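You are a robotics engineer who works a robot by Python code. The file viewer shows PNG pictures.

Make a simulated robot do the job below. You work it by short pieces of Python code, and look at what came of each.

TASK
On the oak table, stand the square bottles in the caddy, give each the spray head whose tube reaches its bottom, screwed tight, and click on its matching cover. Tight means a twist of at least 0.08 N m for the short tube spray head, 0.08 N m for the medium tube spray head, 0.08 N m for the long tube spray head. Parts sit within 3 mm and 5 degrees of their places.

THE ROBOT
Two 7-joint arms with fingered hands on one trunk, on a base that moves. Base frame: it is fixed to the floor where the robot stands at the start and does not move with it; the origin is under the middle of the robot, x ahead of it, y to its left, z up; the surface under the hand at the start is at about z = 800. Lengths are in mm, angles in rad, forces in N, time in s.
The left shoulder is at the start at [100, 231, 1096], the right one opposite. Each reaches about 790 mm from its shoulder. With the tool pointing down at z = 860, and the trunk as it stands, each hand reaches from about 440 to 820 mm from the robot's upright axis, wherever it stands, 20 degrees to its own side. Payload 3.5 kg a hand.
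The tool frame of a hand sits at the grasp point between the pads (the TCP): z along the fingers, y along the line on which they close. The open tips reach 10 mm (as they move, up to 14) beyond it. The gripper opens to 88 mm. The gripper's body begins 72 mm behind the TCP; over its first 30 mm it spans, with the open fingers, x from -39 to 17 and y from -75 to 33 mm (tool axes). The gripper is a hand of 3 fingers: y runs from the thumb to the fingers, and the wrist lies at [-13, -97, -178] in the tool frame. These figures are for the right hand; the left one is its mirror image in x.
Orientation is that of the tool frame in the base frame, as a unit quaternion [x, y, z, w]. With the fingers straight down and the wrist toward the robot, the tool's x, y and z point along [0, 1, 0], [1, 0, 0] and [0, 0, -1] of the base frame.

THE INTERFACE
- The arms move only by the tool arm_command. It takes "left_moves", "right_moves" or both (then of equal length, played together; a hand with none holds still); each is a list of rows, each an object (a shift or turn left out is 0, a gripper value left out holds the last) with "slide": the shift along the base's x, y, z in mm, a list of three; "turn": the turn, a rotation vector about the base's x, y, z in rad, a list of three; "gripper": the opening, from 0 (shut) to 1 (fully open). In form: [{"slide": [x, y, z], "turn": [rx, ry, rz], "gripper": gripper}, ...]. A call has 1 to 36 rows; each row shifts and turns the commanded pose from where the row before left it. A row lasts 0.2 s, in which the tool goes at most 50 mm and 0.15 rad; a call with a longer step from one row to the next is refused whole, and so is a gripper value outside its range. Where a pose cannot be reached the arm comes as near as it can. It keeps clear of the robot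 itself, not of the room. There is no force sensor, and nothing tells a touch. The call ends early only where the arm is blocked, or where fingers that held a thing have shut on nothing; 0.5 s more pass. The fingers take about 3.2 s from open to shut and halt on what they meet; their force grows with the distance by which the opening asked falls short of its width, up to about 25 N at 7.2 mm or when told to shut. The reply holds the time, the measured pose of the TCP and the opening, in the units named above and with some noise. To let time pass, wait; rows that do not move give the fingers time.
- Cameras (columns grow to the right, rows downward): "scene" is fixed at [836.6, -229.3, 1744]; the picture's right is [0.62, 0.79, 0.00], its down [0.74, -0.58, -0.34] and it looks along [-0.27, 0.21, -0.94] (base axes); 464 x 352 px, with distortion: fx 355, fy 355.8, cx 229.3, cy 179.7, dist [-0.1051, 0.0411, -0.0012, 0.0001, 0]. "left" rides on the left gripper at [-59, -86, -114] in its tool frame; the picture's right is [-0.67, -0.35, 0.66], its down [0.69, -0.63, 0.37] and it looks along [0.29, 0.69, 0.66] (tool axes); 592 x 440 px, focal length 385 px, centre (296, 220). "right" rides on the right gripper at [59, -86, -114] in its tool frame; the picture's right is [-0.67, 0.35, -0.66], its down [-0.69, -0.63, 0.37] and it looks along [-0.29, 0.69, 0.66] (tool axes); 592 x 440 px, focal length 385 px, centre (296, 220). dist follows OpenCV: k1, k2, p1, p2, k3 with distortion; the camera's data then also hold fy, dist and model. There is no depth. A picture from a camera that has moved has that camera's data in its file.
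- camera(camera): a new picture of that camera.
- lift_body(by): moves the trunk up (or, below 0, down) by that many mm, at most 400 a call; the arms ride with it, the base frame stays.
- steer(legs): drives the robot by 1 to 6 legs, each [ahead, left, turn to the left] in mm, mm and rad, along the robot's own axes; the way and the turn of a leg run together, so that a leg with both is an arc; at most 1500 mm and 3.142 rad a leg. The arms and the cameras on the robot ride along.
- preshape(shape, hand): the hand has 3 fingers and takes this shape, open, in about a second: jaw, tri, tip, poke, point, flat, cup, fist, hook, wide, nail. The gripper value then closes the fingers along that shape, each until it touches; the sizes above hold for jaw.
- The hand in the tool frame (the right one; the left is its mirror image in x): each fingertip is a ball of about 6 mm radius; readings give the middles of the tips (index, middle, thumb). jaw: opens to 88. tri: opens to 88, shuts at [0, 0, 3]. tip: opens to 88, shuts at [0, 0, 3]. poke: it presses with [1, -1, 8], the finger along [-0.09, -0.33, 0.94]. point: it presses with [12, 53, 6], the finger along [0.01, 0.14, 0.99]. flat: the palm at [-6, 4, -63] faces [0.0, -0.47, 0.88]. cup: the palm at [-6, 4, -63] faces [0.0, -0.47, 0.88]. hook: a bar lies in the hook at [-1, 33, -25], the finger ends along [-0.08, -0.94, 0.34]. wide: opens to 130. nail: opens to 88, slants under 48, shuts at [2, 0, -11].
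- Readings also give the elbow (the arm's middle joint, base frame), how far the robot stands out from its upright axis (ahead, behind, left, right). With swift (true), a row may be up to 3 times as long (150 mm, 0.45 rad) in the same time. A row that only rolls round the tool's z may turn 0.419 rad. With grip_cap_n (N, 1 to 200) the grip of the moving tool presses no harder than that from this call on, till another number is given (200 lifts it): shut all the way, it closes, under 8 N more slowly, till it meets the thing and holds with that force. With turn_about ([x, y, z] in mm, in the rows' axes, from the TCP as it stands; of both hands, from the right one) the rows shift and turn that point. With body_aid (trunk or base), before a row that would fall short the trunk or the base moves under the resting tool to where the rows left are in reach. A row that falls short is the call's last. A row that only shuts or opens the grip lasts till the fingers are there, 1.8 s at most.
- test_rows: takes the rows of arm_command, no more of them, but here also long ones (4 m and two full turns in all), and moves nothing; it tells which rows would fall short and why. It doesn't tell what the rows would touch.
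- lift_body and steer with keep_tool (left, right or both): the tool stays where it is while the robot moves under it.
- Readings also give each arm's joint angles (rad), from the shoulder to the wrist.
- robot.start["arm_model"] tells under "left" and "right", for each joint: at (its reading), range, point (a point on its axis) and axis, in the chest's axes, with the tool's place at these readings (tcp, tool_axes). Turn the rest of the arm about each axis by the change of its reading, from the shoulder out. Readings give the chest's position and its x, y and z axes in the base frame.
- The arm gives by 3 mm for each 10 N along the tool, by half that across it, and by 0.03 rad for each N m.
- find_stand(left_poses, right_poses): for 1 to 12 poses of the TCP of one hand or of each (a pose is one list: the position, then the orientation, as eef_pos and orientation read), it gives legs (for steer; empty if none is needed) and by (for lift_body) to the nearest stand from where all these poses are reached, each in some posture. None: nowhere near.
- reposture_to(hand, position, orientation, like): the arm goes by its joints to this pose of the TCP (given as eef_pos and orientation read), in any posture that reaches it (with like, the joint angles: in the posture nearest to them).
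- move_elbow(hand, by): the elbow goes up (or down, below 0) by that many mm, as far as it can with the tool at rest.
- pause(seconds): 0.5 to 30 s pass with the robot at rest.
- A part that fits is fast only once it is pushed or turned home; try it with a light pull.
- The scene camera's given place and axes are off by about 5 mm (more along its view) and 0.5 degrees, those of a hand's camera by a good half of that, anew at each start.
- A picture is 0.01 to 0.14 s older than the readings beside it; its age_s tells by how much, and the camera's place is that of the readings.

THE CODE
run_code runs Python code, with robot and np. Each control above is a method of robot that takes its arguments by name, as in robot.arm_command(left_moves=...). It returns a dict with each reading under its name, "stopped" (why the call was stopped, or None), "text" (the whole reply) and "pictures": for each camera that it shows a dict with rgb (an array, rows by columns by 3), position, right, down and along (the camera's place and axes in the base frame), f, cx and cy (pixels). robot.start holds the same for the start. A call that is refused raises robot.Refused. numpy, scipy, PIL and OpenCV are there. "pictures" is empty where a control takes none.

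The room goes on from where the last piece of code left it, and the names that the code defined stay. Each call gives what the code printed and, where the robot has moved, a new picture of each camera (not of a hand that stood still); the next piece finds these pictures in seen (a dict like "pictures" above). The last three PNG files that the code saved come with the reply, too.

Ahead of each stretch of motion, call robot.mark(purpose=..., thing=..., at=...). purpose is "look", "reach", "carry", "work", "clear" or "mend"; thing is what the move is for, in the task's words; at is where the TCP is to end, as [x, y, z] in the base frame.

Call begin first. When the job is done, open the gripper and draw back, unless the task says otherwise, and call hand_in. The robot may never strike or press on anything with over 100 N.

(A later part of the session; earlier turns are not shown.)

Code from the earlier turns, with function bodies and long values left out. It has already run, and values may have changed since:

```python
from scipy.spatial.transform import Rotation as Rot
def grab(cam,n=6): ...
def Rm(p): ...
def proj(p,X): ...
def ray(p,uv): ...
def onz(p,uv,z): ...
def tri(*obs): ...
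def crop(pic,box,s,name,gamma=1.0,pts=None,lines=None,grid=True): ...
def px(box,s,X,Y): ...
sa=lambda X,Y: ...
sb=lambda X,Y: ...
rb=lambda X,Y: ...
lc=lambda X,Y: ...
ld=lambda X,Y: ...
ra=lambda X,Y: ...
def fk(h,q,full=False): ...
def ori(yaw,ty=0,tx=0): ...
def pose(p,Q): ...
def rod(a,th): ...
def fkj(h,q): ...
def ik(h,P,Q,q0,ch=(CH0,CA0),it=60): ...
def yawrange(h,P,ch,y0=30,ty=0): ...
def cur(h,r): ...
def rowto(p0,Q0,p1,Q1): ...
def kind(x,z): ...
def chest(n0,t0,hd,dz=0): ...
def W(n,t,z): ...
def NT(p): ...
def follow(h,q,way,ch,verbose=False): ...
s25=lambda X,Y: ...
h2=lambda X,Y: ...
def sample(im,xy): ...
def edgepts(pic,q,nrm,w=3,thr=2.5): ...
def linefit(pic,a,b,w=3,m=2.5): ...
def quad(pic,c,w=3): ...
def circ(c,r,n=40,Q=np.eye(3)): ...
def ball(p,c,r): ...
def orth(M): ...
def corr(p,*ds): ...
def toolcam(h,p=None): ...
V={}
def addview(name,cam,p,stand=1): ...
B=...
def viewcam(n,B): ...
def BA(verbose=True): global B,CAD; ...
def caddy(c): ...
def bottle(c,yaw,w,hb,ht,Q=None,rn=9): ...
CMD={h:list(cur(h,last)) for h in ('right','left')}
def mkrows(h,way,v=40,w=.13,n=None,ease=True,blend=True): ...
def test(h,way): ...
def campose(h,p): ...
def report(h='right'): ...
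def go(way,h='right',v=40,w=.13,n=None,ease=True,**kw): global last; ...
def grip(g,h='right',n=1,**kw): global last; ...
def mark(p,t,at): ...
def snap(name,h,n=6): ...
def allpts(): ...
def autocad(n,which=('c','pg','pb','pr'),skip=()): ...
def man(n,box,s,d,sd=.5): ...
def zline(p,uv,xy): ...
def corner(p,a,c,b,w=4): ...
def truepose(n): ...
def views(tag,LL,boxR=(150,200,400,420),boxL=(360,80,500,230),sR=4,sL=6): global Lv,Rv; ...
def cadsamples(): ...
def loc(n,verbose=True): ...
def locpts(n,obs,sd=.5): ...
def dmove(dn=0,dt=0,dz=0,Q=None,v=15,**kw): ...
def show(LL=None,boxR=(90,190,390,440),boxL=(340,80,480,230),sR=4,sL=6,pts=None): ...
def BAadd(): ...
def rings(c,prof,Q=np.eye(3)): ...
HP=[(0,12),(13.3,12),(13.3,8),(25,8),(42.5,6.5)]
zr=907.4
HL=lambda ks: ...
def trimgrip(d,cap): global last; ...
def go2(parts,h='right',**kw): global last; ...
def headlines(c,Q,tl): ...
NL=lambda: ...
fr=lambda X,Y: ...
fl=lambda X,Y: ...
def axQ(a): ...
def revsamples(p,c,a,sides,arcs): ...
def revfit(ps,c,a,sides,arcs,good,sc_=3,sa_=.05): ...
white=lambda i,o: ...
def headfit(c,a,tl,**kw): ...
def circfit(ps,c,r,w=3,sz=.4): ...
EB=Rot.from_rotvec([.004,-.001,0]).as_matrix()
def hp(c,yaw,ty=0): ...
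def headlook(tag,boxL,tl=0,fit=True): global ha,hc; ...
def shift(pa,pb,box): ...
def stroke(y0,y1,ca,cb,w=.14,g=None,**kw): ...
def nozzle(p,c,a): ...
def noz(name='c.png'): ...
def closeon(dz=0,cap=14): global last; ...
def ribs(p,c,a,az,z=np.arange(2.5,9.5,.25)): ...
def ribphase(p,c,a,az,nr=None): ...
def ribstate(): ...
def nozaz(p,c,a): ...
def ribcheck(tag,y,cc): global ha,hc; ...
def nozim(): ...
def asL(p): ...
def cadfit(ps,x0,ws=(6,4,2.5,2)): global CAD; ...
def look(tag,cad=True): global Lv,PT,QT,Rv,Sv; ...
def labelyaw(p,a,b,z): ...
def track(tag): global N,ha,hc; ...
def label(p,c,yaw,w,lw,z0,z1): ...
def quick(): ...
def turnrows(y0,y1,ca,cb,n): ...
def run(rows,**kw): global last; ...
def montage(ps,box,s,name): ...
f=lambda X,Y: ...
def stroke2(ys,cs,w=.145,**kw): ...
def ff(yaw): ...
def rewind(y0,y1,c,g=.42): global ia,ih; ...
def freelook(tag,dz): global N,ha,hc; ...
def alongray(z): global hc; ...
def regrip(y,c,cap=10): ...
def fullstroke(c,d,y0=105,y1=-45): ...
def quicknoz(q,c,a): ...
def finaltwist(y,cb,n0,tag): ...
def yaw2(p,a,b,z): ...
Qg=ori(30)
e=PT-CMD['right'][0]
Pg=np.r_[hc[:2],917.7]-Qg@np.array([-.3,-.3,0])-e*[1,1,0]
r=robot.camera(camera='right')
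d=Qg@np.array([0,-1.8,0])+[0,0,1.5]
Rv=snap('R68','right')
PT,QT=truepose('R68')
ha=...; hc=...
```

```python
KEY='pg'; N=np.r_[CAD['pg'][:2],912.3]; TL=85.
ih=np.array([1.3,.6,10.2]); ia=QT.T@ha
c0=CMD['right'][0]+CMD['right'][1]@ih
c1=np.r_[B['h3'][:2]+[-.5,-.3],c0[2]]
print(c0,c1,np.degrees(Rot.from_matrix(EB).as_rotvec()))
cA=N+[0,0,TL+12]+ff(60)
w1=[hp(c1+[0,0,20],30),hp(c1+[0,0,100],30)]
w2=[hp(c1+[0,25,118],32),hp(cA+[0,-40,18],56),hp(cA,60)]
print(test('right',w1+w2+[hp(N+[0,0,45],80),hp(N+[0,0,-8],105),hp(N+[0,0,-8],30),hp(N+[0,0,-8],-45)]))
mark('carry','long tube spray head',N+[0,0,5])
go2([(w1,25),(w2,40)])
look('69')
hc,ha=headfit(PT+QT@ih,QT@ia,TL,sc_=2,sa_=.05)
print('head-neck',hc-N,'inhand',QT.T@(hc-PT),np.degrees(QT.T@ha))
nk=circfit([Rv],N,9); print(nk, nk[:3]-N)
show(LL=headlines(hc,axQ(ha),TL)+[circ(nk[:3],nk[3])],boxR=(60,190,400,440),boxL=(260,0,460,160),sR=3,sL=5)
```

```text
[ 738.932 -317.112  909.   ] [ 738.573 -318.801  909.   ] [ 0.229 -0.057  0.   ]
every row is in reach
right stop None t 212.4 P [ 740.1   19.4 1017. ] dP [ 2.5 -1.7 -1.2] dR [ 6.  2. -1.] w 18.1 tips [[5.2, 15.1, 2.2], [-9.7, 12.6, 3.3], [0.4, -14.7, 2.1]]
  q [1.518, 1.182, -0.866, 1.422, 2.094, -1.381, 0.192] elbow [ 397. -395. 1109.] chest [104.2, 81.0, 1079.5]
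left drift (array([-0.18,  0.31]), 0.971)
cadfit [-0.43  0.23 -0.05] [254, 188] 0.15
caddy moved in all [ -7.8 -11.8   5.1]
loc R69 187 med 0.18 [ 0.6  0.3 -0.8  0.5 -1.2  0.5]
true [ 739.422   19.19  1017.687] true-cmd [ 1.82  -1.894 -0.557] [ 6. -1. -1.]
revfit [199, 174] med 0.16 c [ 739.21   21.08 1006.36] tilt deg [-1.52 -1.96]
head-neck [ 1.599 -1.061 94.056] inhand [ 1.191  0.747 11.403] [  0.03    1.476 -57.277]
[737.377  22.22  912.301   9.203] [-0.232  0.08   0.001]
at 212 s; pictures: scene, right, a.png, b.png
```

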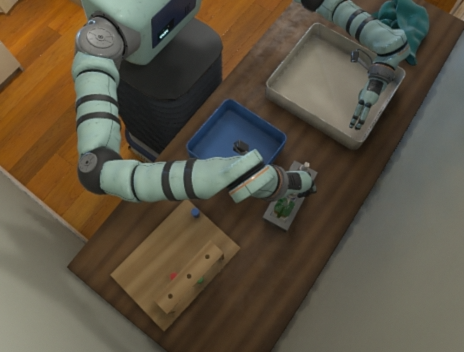

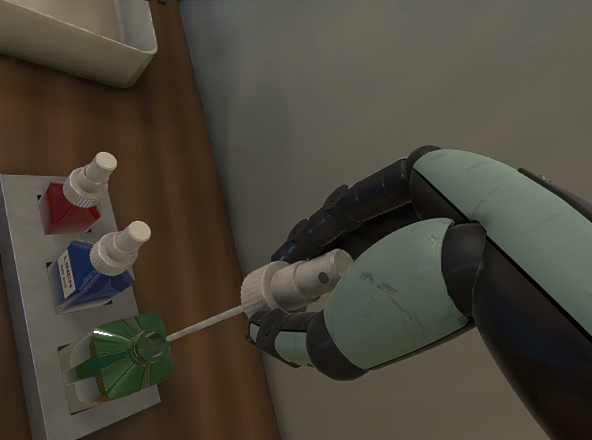

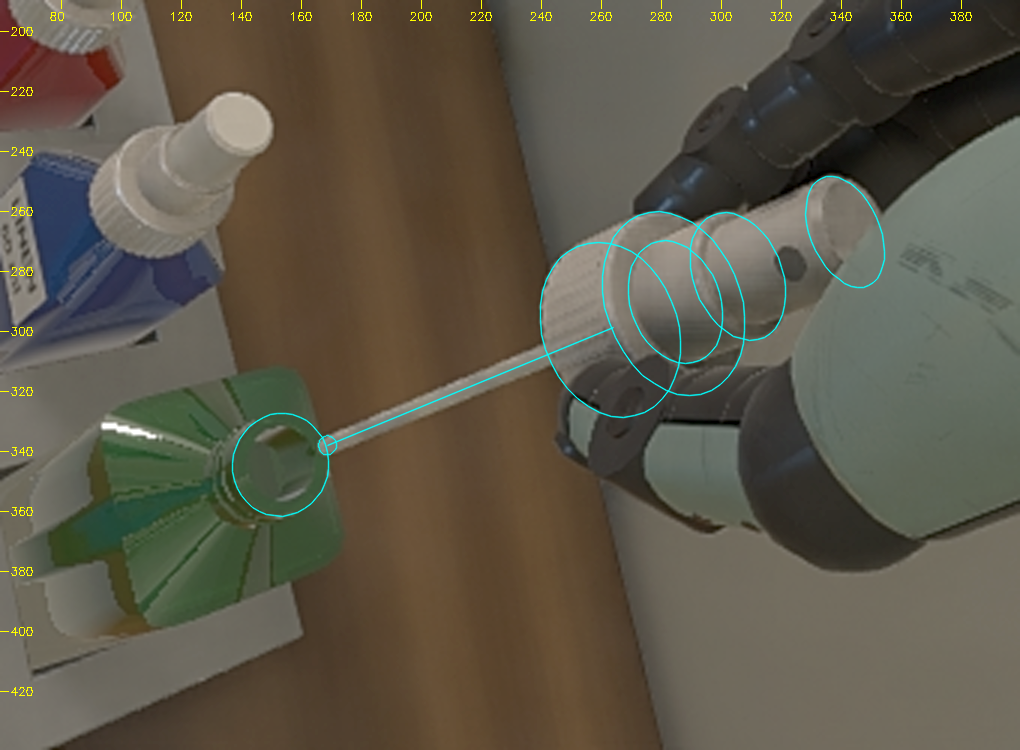

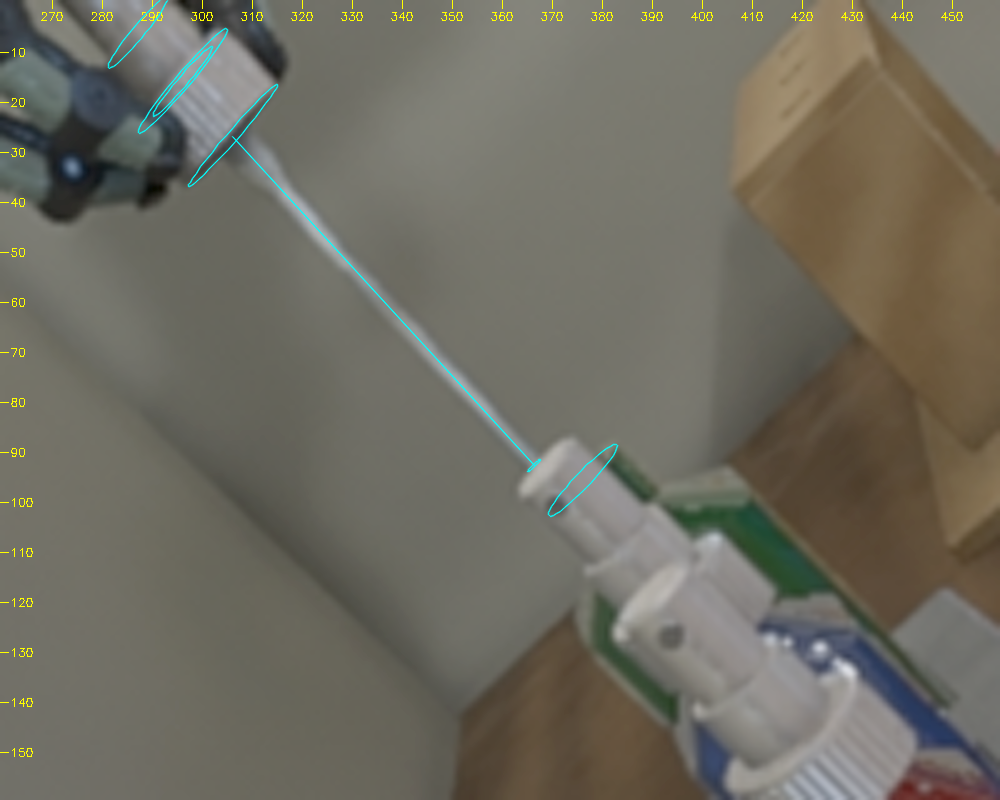

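```python
ih=QT.T@(hc-PT); ia=QT.T@ha; N=nk[:3].copy(); e60=PT-CMD['right'][0]
e105=np.array([1.3,-.6,.3])
way=[hp(N+[0,0,TL+5]-e60,60),hp(N+[0,0,TL-10]-e60,63)]+[hp(N+[0,0,TL-10+(2.5-TL+10)*s]-(e60+(e105-e60)*s),63+42*s) for s in np.linspace(0,1,7)[1:]]
go(way,v=12,w=.11)
look('70')
hc,ha=headfit(PT+QT@ih,QT@ia,0,sc_=1,sa_=.02)
print('head-neck',hc-N,'inhand',QT.T@(hc-PT),np.degrees(QT.T@ha),nozaz(Rv,hc,ha))
BLg=(305,25,445,165)
show(LL=rings(hc,HP,axQ(ha))+[circ(N,9.2)],boxR=(100,190,400,440),boxL=BLg,sR=3,sL=5)
```

```text
right stop None t 214.8 P [741.2  22.6 926.4] dP [3.7 0.5 0.5] dR [ 1. -1. -3.] w 18.1 tips [[5.2, 15.1, 2.2], [-10.4, 13.0, 2.0], [0.4, -14.7, 2.1]]
  q [1.47, 0.869, -0.789, 0.892, 2.499, -1.89, -0.63] elbow [ 441. -330. 1060.] chest [104.5, 81.5, 1079.5]
left drift (array([ 0.05, -0.01]), 0.96)
cadfit [ 0.12 -0.06  0.04] [258, 170] 0.15
caddy moved in all [ -7.7 -11.8   5.2]
loc R70 117 med 0.08 [-0.5  0.5 -1.6  0.4  0.5  0.1]
true [740.481  22.164 926.386] true-cmd [2.978 0.039 0.506] [ 1. -0. -2.]
revfit [72, 32] med 0.36 c [738.63  22.17 916.02] tilt deg [0.91 1.24]
head-neck [ 1.254 -0.05   3.715] inhand [ 1.766  0.242 10.381] [ -1.084   2.283 -57.24 ] (259, 0.89)
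at 215 s; pictures: scene, right, a.png, b.png
```

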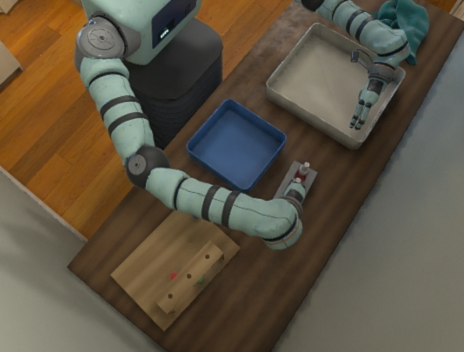

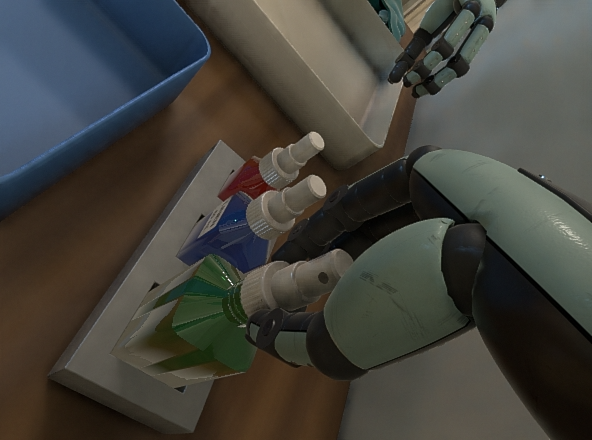

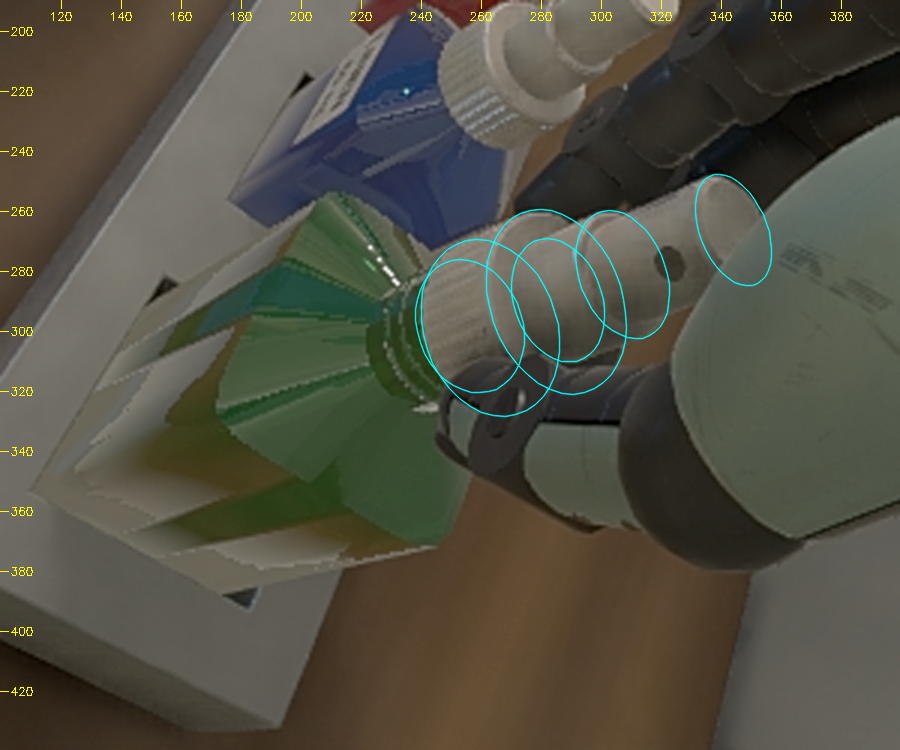

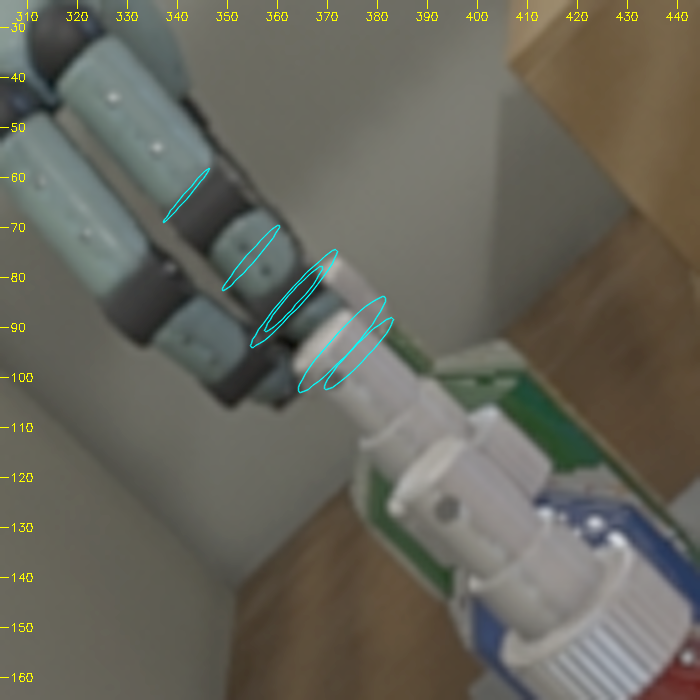

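```python
e105=PT-CMD['right'][0]; e105[:2]-=[.15,.2]
go([hp(N+[0,0,2]-e105,105),hp(N+[0,0,-7.8]-e105,105)],v=4)
look('71')
hc,ha=revfit([Rv],PT+QT@ih,QT@ia,[(1,12,12),(15,24,8),(27,41,6.5)],[(0,11.8,1),(42.3,6.2,-1)],white,sc_=.5,sa_=.02)
print('head-neck',hc-N,'inhand',QT.T@(hc-PT),np.degrees(QT.T@ha),nozaz(Rv,hc,ha))
show(LL=rings(hc,HP,axQ(ha)),boxR=(100,190,400,440),boxL=BLg,sR=3,sL=5)
```

```text
right stop None t 216.1 P [737.2  22.3 917.4] dP [1.2 0.6 2. ] dR [ 0.  1. -3.] w 17.5 tips [[5.2, 15.1, 2.2], [-10.4, 13.0, 2.0], [-1.3, -14.6, 2.0]]
  q [1.443, 0.874, -0.784, 0.913, 2.482, -1.866, -0.641] elbow [ 439. -333. 1054.] chest [103.7, 81.4, 1079.6]
left drift (array([-0.33,  0.68]), 0.96)
cadfit [-0.18 -0.12 -0.11] [256, 167] 0.09
caddy moved in all [ -7.9 -11.9   5.1]
loc R71 127 med 0.11 [ 0.2  1.1 -1.6  1.2 -0.8 -0.9]
true [738.137  20.79  917.363] true-cmd [ 2.162 -0.897  1.989] [-0. -2. -6.]
revfit [73] med 0.17 c [737.03  21.21 906.7 ] tilt deg [0.98 1.79]
head-neck [-0.349 -1.013 -5.602] inhand [ 0.956  0.454 10.677] [ -1.337   2.714 -57.216] (263, 0.88)
at 216 s; pictures: scene, right, a.png, b.png
```

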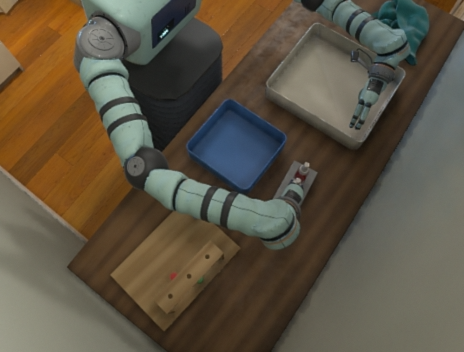

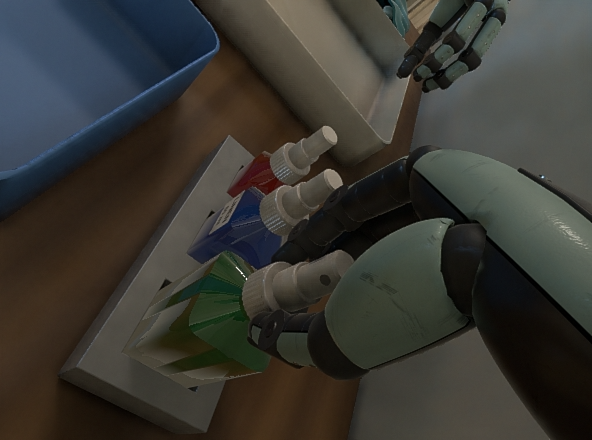

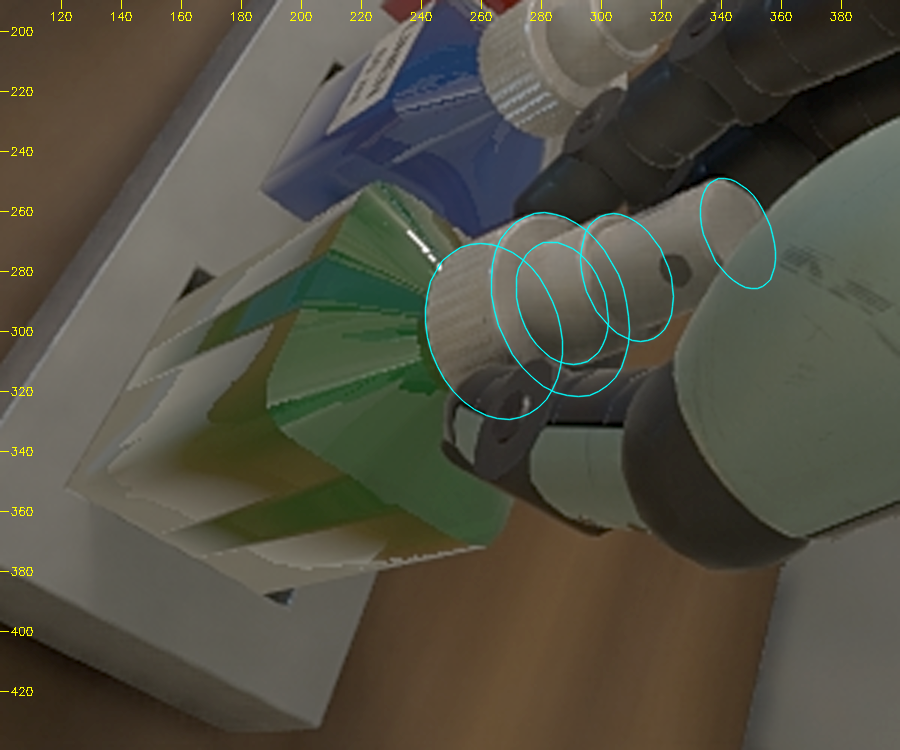

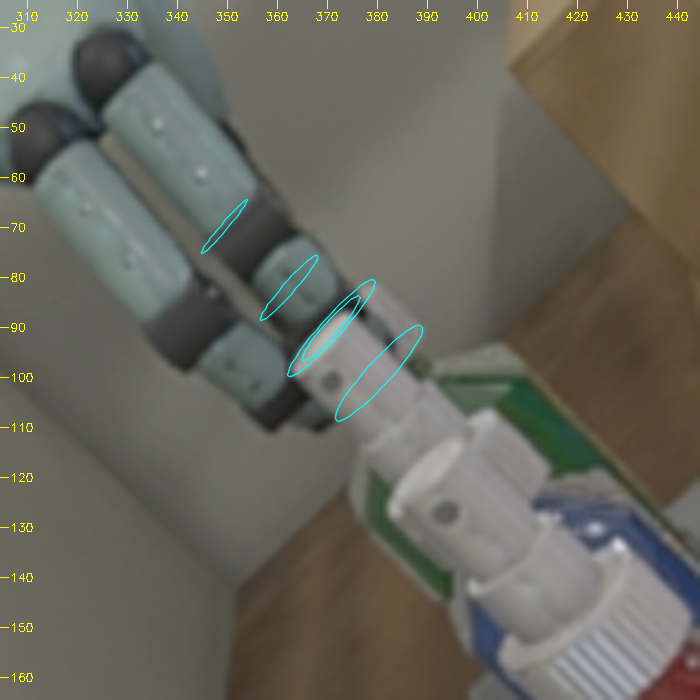

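```python
FFT=[[1.8,1.3,2.3],[0.,-1.2,-.3],[1.2,.7,.5]]
ih=np.array([1.0,.6,11.2])
c=N+[0,0,-7.2]
mark('work','long tube spray head',N+[0,0,4])
stroke2([105,25,-45],[N+[0,0,-7.6]-e105,c+ff(25)+[0,0,-.67],c+ff(-45)+[0,0,-1.25]])
track('72')
show(LL=rings(hc,HP,axQ(ha)),boxR=(0,190,400,440),boxL=BLg,sR=3,sL=5)
```

```text
right stop None t 220.5 P [735.7  22.4 915.2] dP [1.4 0.2 1.3] dR [-4. -4. -1.] w 19.4 tips [[4.5, 15.1, 2.4], [-9.0, 13.0, 2.0], [-0.3, -14.8, 2.2]]
  q [1.724, 0.887, -1.372, 1.459, 1.826, -2.203, 2.735] elbow [ 453. -310. 1114.] chest [104.0, 82.1, 1078.5]
72 nozzle [(112, 0.91), (112, 0.82)] head-neck [-0.9  1.3 -5. ] [-0.6 -0.6] inhand [ 2.1 -0.4  9.2] true-cmd [ 1.  -0.4  2.7] caddy [ -7.4 -12.    5.1]
at 220 s; pictures: scene, right, a.png, b.png
```

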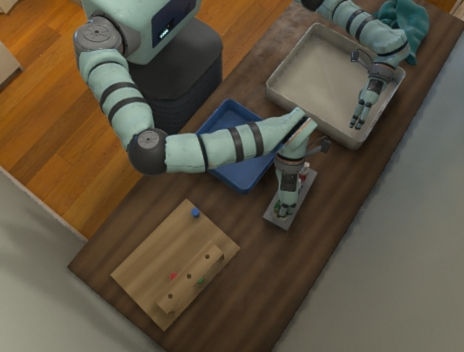

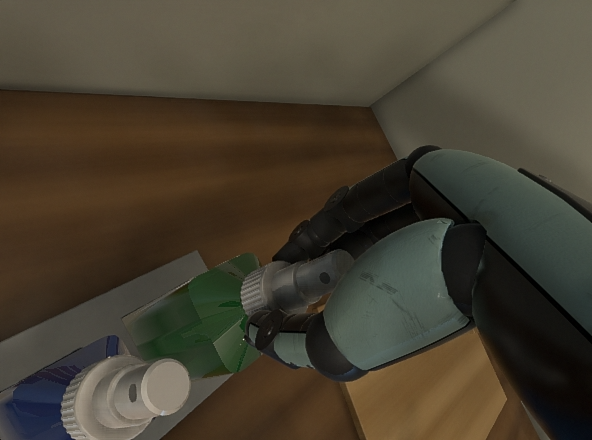

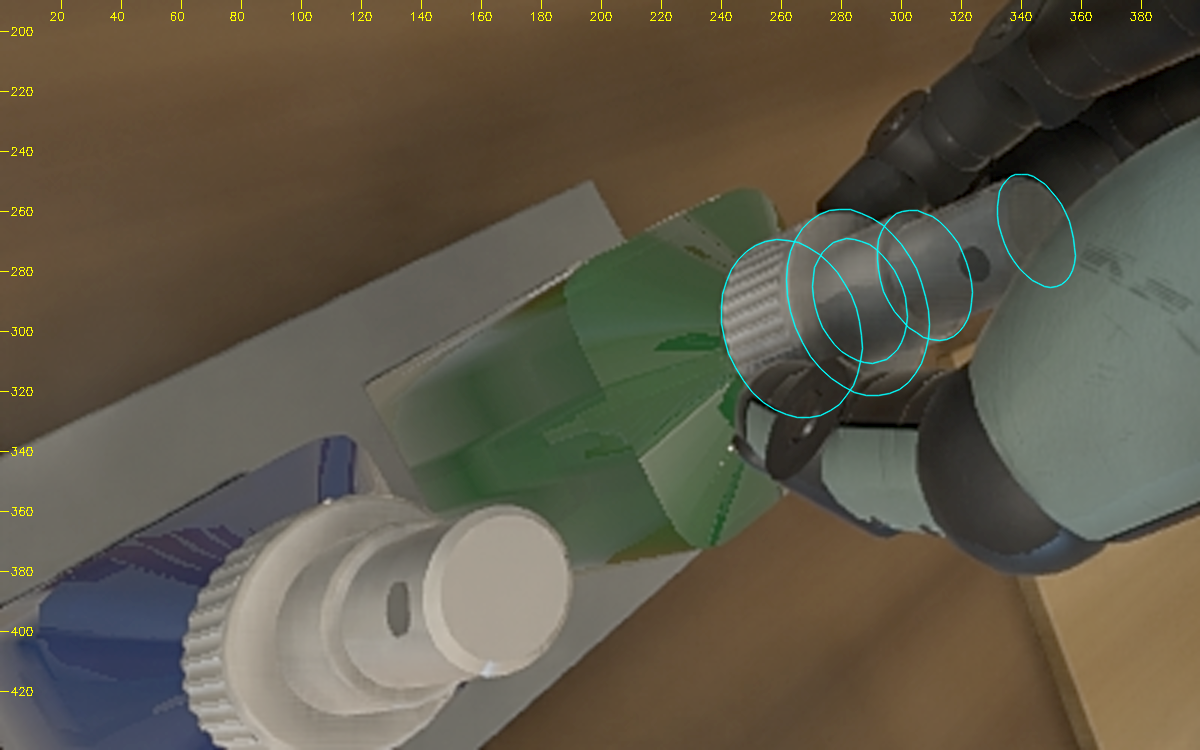

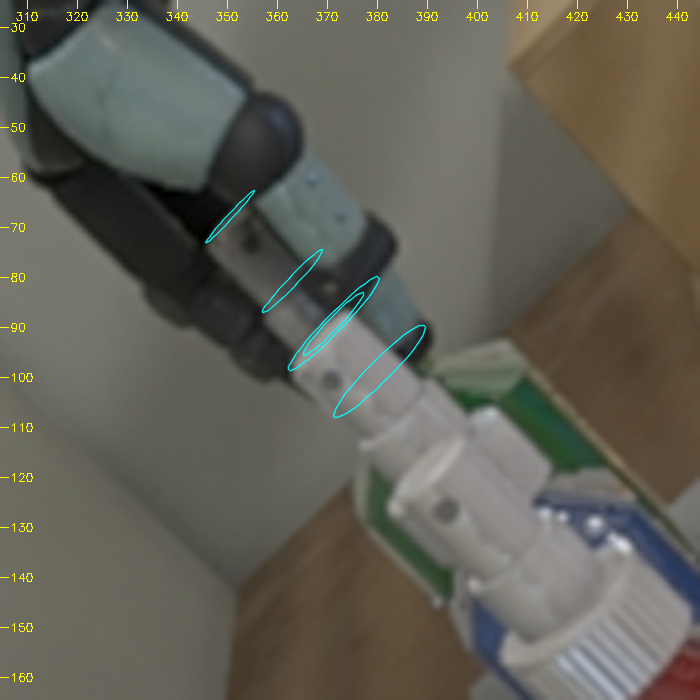

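```python
N=np.r_[CAD['pg'][:2],912.3]
c=N+[0,0,-6.7]
rewind(-45,105,c)
freelook('73',-6.7); alongray(N[2]-6.7)
show(LL=rings(hc,HP,axQ(ha)),boxR=(100,190,400,440),boxL=BLg,sR=3,sL=5)
```

```text
right stop None t 222.1 P [735.7  21.9 915.1] dP [ 1.4 -0.3  0.4] dR [-2. -3.  0.] w 36.3 tips [[5.1, 24.0, 3.1], [-8.4, 24.0, 2.8], [-0.3, -25.1, 1.5]]
  q [1.723, 0.887, -1.372, 1.459, 1.824, -2.201, 2.733] elbow [ 453. -310. 1114.] chest [104.2, 82.0, 1078.4]
right stop None t 226.5 P [735.6  21.7 917.7] dP [ 1.4 -0.7  2.6] dR [ 7.  3. -3.] w 36.7 tips [[5.1, 24.0, 3.1], [-8.4, 24.0, 2.8], [-0.3, -25.1, 1.5]]
  q [1.435, 0.88, -0.78, 0.946, 2.464, -1.862, -0.62] elbow [ 437. -336. 1055.] chest [103.7, 81.8, 1079.7]
73 head-neck [-0.2 -1.3 -5.7] inhand [-1.7 -0.3 10.6] true-cmd [ 1.  -1.5  2.1] nozzle (289, 0.55) (88, 0.58) caddy [ -7.8 -11.7   5.1]
  at set height: head-neck [ 0.1 -0.5 -6.7] inhand [-2.2  0.4 11.6]
at 226 s; pictures: scene, right, a.png, b.png
```

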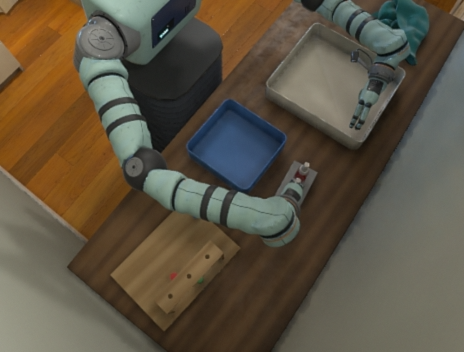

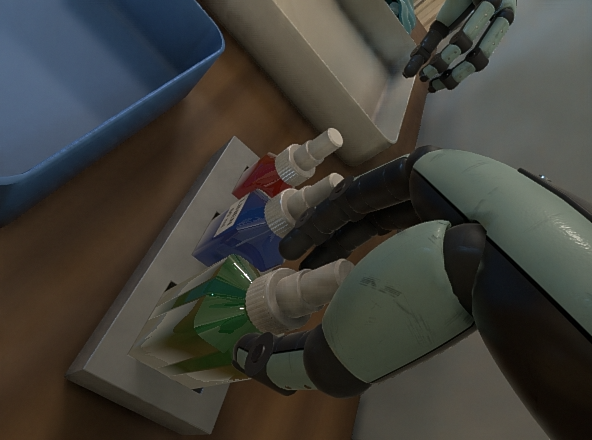

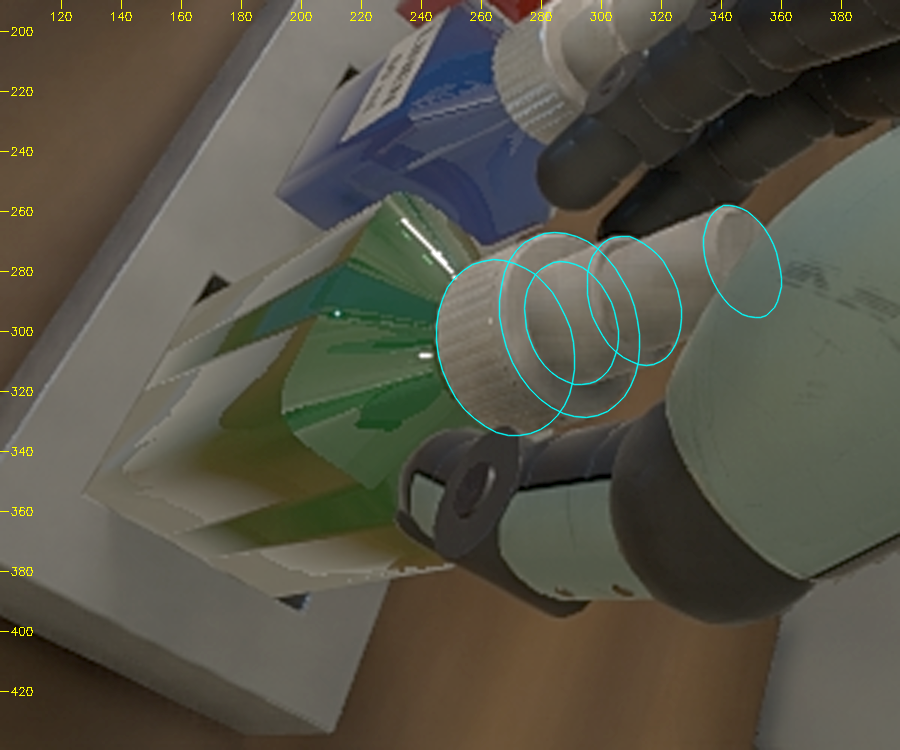

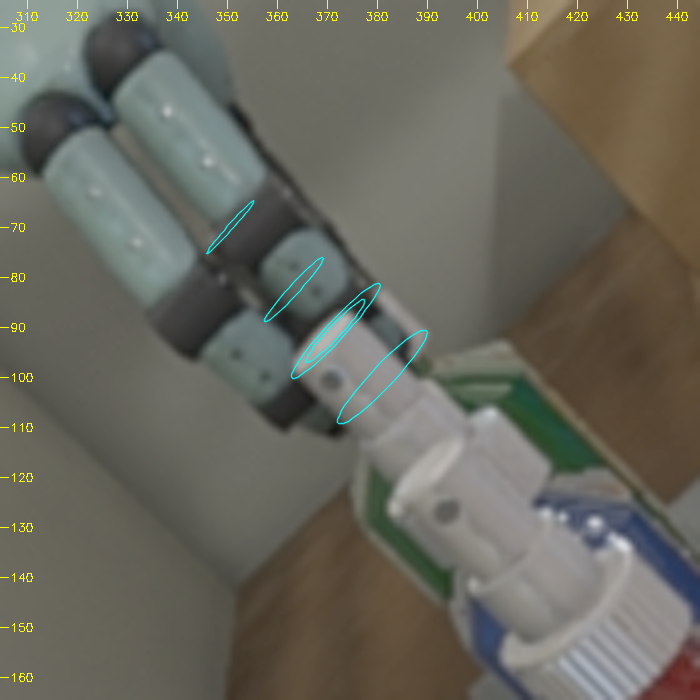

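```python
ih=np.array([-.3,-.3,10.2])
d=regrip(105,c); print(d)
fullstroke(c,d)
track('74'); im1=nozim()
c=N+[0,0,-7.9]
rewind(-45,105,c)
freelook('75',-7.9); alongray(N[2]-7.9)
show(LL=rings(hc,HP,axQ(ha)),boxR=(100,190,400,440),boxL=BLg,sR=3,sL=5)
montage([V[k]['p'] for k in ('L72','L74')],(325,45,405,125),8,'c.png')
```

```text
right stop None t 228.3 P [737.3  22.7 914.5] dP [ 1.2 -0.7  0.2] dR [ 7.  3. -5.] w 19.2 tips [[5.0, 14.6, 3.8], [-8.7, 12.7, 1.5], [0.0, -15.6, 2.3]]
  q [1.438, 0.869, -0.782, 0.925, 2.459, -1.864, -0.628] elbow [ 437. -334. 1054.] chest [103.8, 81.9, 1079.7]
[ 1.16   0.799 -0.964]
right stop None t 232.7 P [737.5  21.5 913.7] dP [ 1.3 -0.7  2. ] dR [-2. -1.  0.] w 18.1 tips [[5.4, 13.7, 3.1], [-8.7, 12.7, 1.5], [0.1, -15.0, 2.1]]
  q [1.731, 0.887, -1.382, 1.436, 1.831, -2.164, 2.695] elbow [ 451. -309. 1114.] chest [103.3, 82.1, 1080.5]
74 nozzle [(130, 0.64), (138, 0.49)] head-neck [ 0.5  1.7 -5.9] [ 0.5 -0.4] inhand [ 1.5 -1.1  8.3] true-cmd [ 1.6 -0.1  2.9] caddy [ -7.4 -12.    5.1]
right stop None t 234.2 P [737.6  21.6 913.9] dP [ 1.4 -0.6  1.4] dR [-5. -0.  0.] w 36.0 tips [[4.5, 25.3, 4.1], [-9.3, 24.1, 3.4], [-0.6, -24.7, 1.4]]
  q [1.731, 0.887, -1.382, 1.436, 1.831, -2.164, 2.695] elbow [ 455. -309. 1116.] chest [103.2, 82.0, 1080.5]
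right stop None t 238.6 P [736.6  22.5 915.3] dP [2.3 0.  1.4] dR [ 6. -1.  1.] w 36.4 tips [[4.5, 25.3, 4.1], [-9.3, 24.1, 3.4], [-0.6, -24.7, 1.4]]
  q [1.44, 0.876, -0.784, 0.939, 2.464, -1.866, -0.625] elbow [ 437. -331. 1052.] chest [103.4, 81.7, 1080.5]
75 head-neck [-0.5 -1.5 -6.6] inhand [-0.3 -0.6 10.8] true-cmd [ 2.  -1.2  2.7] nozzle (273, 0.53) (72, 0.65) caddy [ -7.7 -11.8   5.1]
  at set height: head-neck [-0.1 -0.4 -7.9] inhand [-1.   0.4 12.2]
at 239 s; pictures: scene, a.png, b.png, c.png
```

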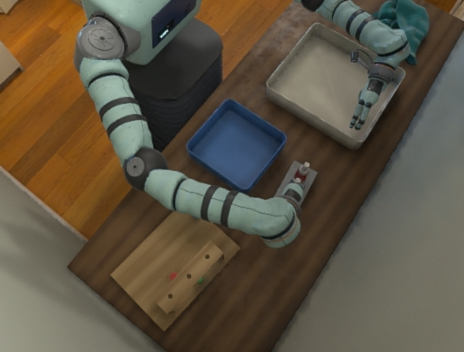

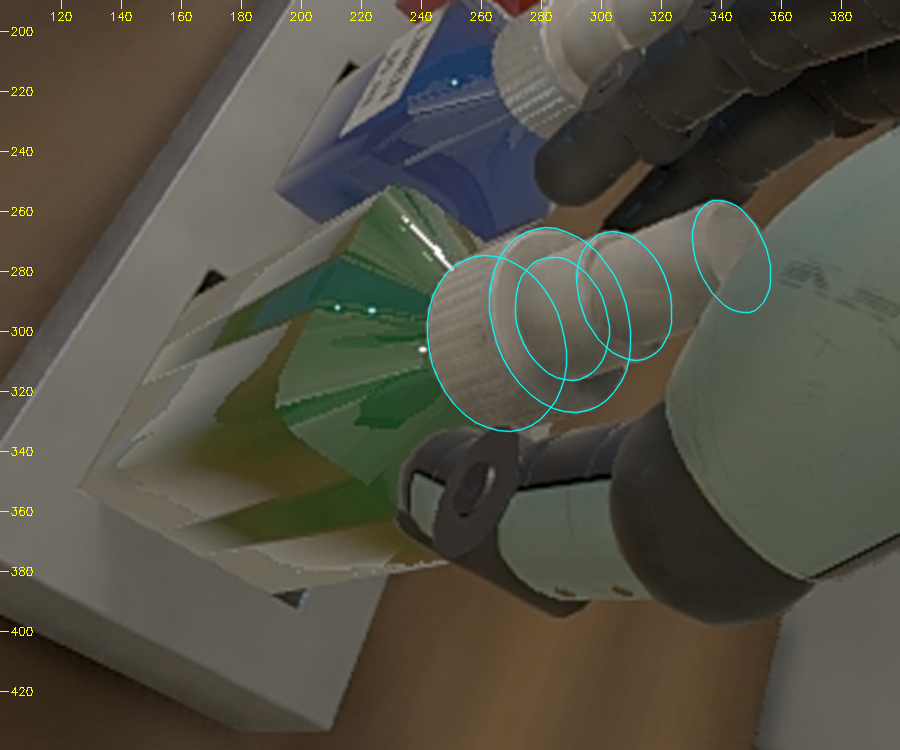

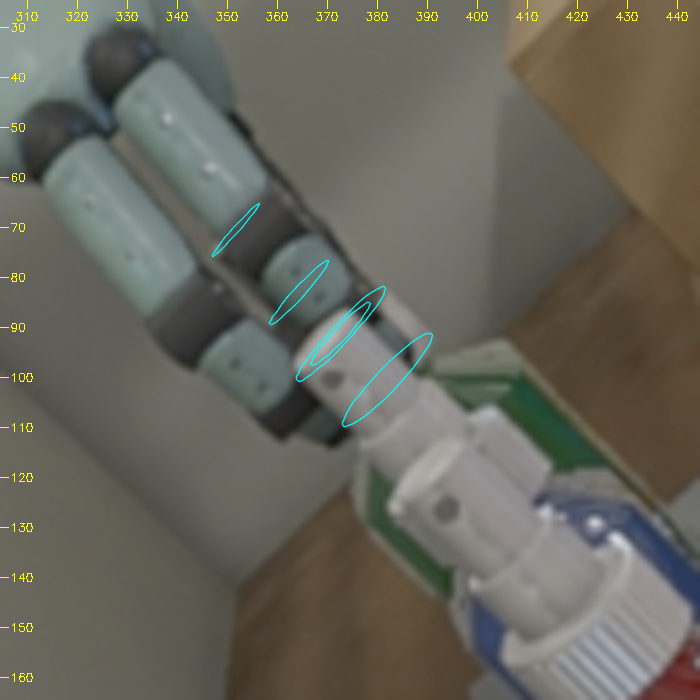

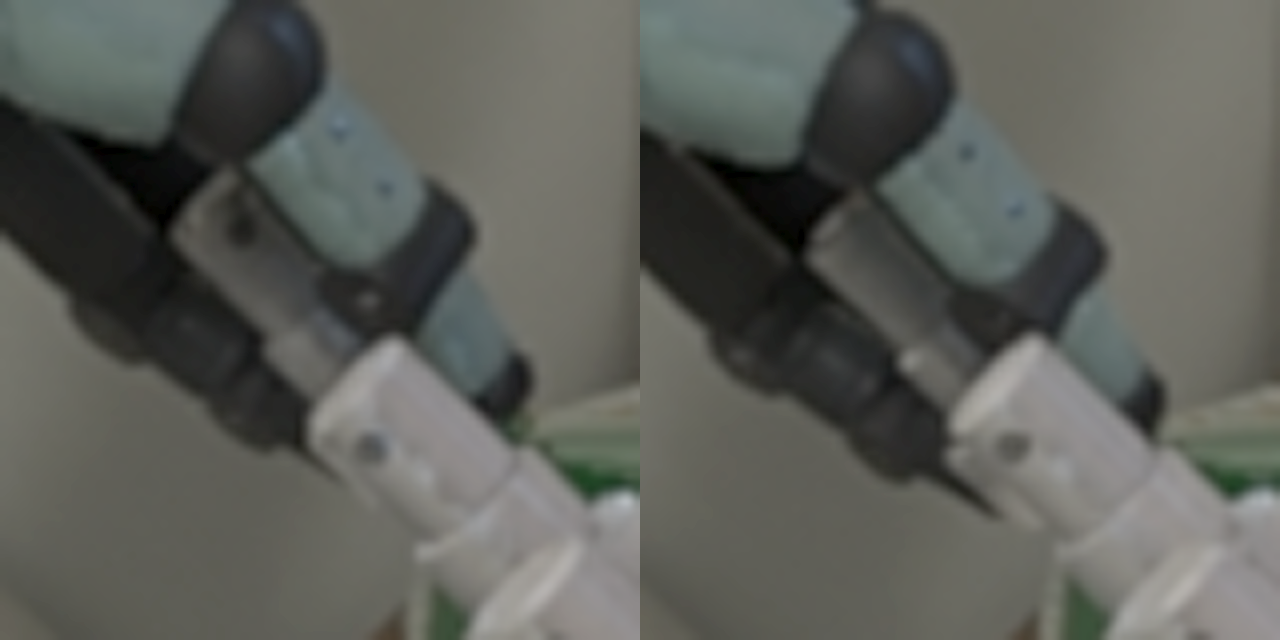

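```python
alongray(N[2]-7.4)
ih=np.array([-.3,-.3,10.2])
d=regrip(105,c); print(d)
fullstroke(c,d)
n3=track('76'); noz()
c=N+[0,0,-8.9]
rewind(-45,100,c)
freelook('77',-8.9); alongray(N[2]-8.7)
show(LL=rings(hc,HP,axQ(ha)),boxR=(100,190,400,440),boxL=BLg,sR=3,sL=5)
```

```text
at set height: head-neck [-0.2 -0.8 -7.4] inhand [-0.8  0.  11.7]
right stop None t 240.5 P [736.8  22.4 914.8] dP [ 1.6 -0.6  1.7] dR [ 4. -3.  1.] w 17.2 tips [[6.2, 14.0, 4.4], [-8.4, 14.2, 3.1], [0.2, -15.9, 1.6]]
  q [1.438, 0.876, -0.784, 0.939, 2.461, -1.864, -0.627] elbow [ 437. -331. 1052.] chest [103.3, 81.7, 1080.5]
[ 0.254  0.294 -1.034]
right stop None t 245.0 P [738.1  22.  912.9] dP [ 1.8 -0.2  2.5] dR [-2. -3.  0.] w 17.2 tips [[5.3, 12.8, 4.9], [-9.8, 12.8, 3.1], [0.8, -15.5, 2.2]]
  q [1.745, 0.888, -1.401, 1.433, 1.834, -2.149, 2.691] elbow [ 452. -308. 1118.] chest [103.9, 81.9, 1077.5]
76 nozzle [(117, 0.66), (110, 0.5)] head-neck [-0.7  1.2 -7.6] [-0.8 -0.2] inhand [-0.5 -1.2  9.5] true-cmd [1.7 0.4 3.8] caddy [ -7.4 -12.2   5.1]
right stop None t 246.5 P [737.5  22.6 912.3] dP [1.2 0.4 1.1] dR [-2. -3.  0.] w 36.0 tips [[5.4, 24.3, 4.0], [-9.3, 23.5, 2.9], [-0.3, -24.3, 2.4]]
  q [1.744, 0.89, -1.401, 1.44, 1.834, -2.147, 2.695] elbow [ 454. -311. 1119.] chest [104.2, 81.7, 1077.5]
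right stop None t 250.8 P [735.4  21.3 914.3] dP [ 1.2 -1.1  1.4] dR [ 2.  1. -0.] w 36.3 tips [[4.7, 24.4, 4.0], [-9.3, 23.5, 2.9], [-0.3, -24.3, 2.4]]
  q [1.422, 0.916, -0.806, 1.016, 2.426, -1.77, -0.564] elbow [ 432. -344. 1052.] chest [104.4, 81.5, 1077.5]
77 head-neck [-0.2 -1.3 -8.1] inhand [-1.6 -1.1 10.8] true-cmd [ 1.  -0.5  2.1] nozzle (278, 0.66) (152, 0.6) caddy [ -7.8 -11.8   5.1]
  at set height: head-neck [ 0.  -0.9 -8.7] inhand [-1.9 -0.7 11.4]
at 251 s; pictures: scene, right, c.png, a.png, b.png
```

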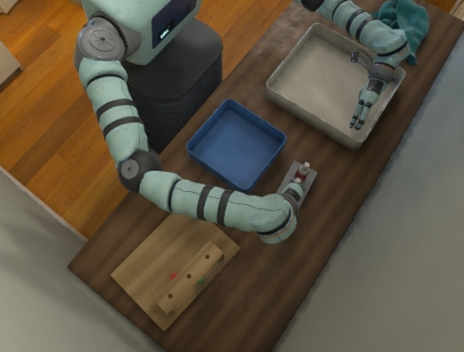

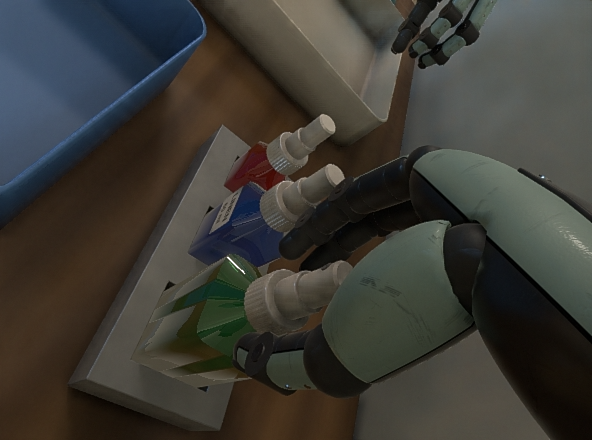

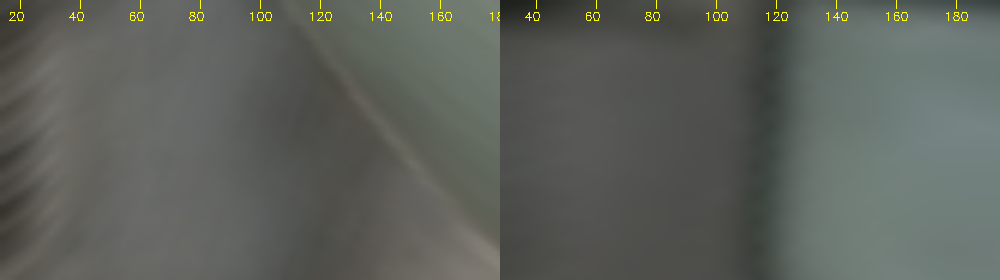

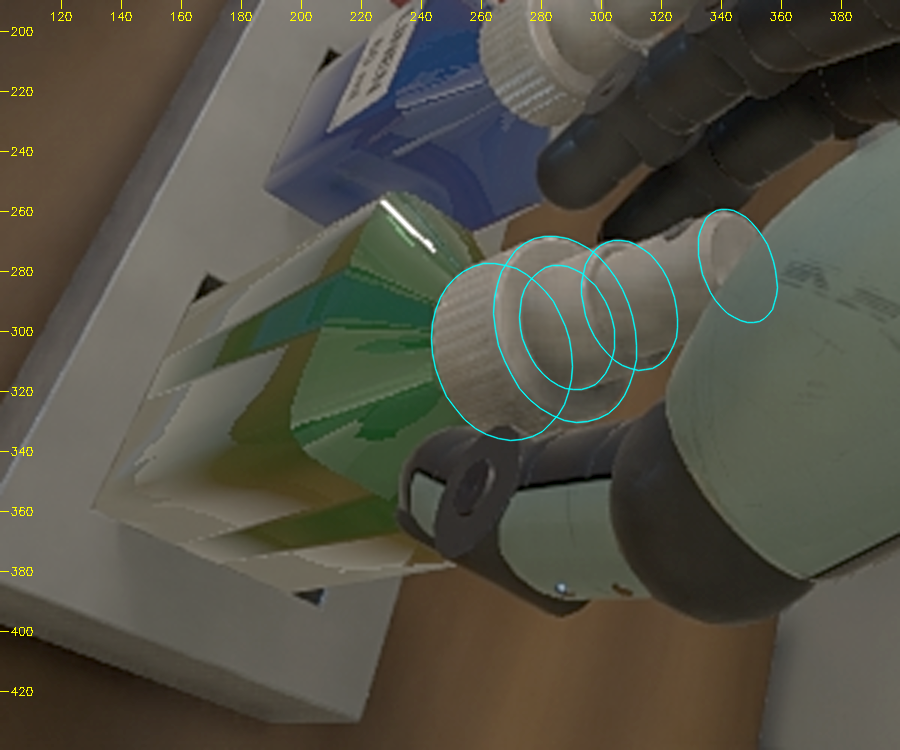

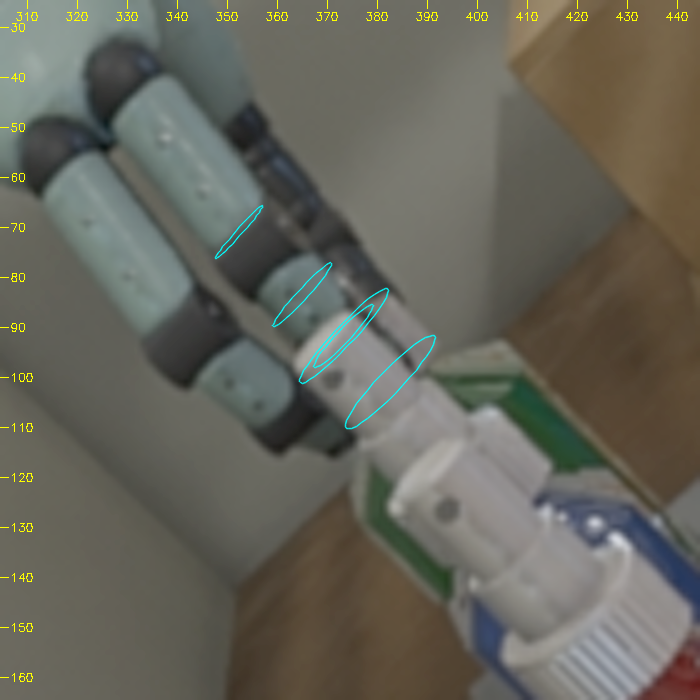

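```python
ih=np.array([0,-.3,10.2])
d=regrip(100,c,15); print(d)
cb=c+ff(12)+[0,0,-1.2]+d*[.3,.3,.7]
stroke2([100,25,12],[c+ff(100)+d,c+ff(25)+[0,0,-1.1]+d*[.4,.4,.7],cb])
n4=track('78'); noz()
show(LL=rings(hc,HP,axQ(ha)),boxR=(60,190,400,440),boxL=BLg,sR=3,sL=5)
```

```text
right stop None t 252.5 P [736.9  22.3 912.7] dP [ 0.4 -0.3  0.5] dR [-0.  3. -2.] w 18.3 tips [[5.9, 14.4, 4.2], [-9.5, 14.6, 1.5], [-0.4, -15.1, 2.2]]
  q [1.428, 0.909, -0.806, 0.998, 2.424, -1.773, -0.571] elbow [ 437. -343. 1052.] chest [105.3, 81.9, 1077.9]
[ 1.341 -0.032 -0.843]
right stop None t 255.6 P [737.1  22.7 912.3] dP [ 0.3 -0.3  1.3] dR [ 7. -4.  3.] w 16.6 tips [[4.3, 13.6, 2.7], [-9.6, 12.8, 2.9], [-1.5, -15.6, 2.2]]
  q [1.494, 1.14, -1.127, 1.682, 1.456, -1.435, 1.438] elbow [ 401. -388. 1089.] chest [105.2, 81.7, 1078.4]
78 nozzle [(186, 0.57), (82, 0.78)] head-neck [-0.8 -0.7 -8.8] [ 1.6 -1.6] inhand [-0.7 -0.6 10.4] true-cmd [ 0.2 -0.7  2.9] caddy [ -7.6 -11.9   5.1]
at 256 s; pictures: scene, right, c.png, a.png, b.png
```

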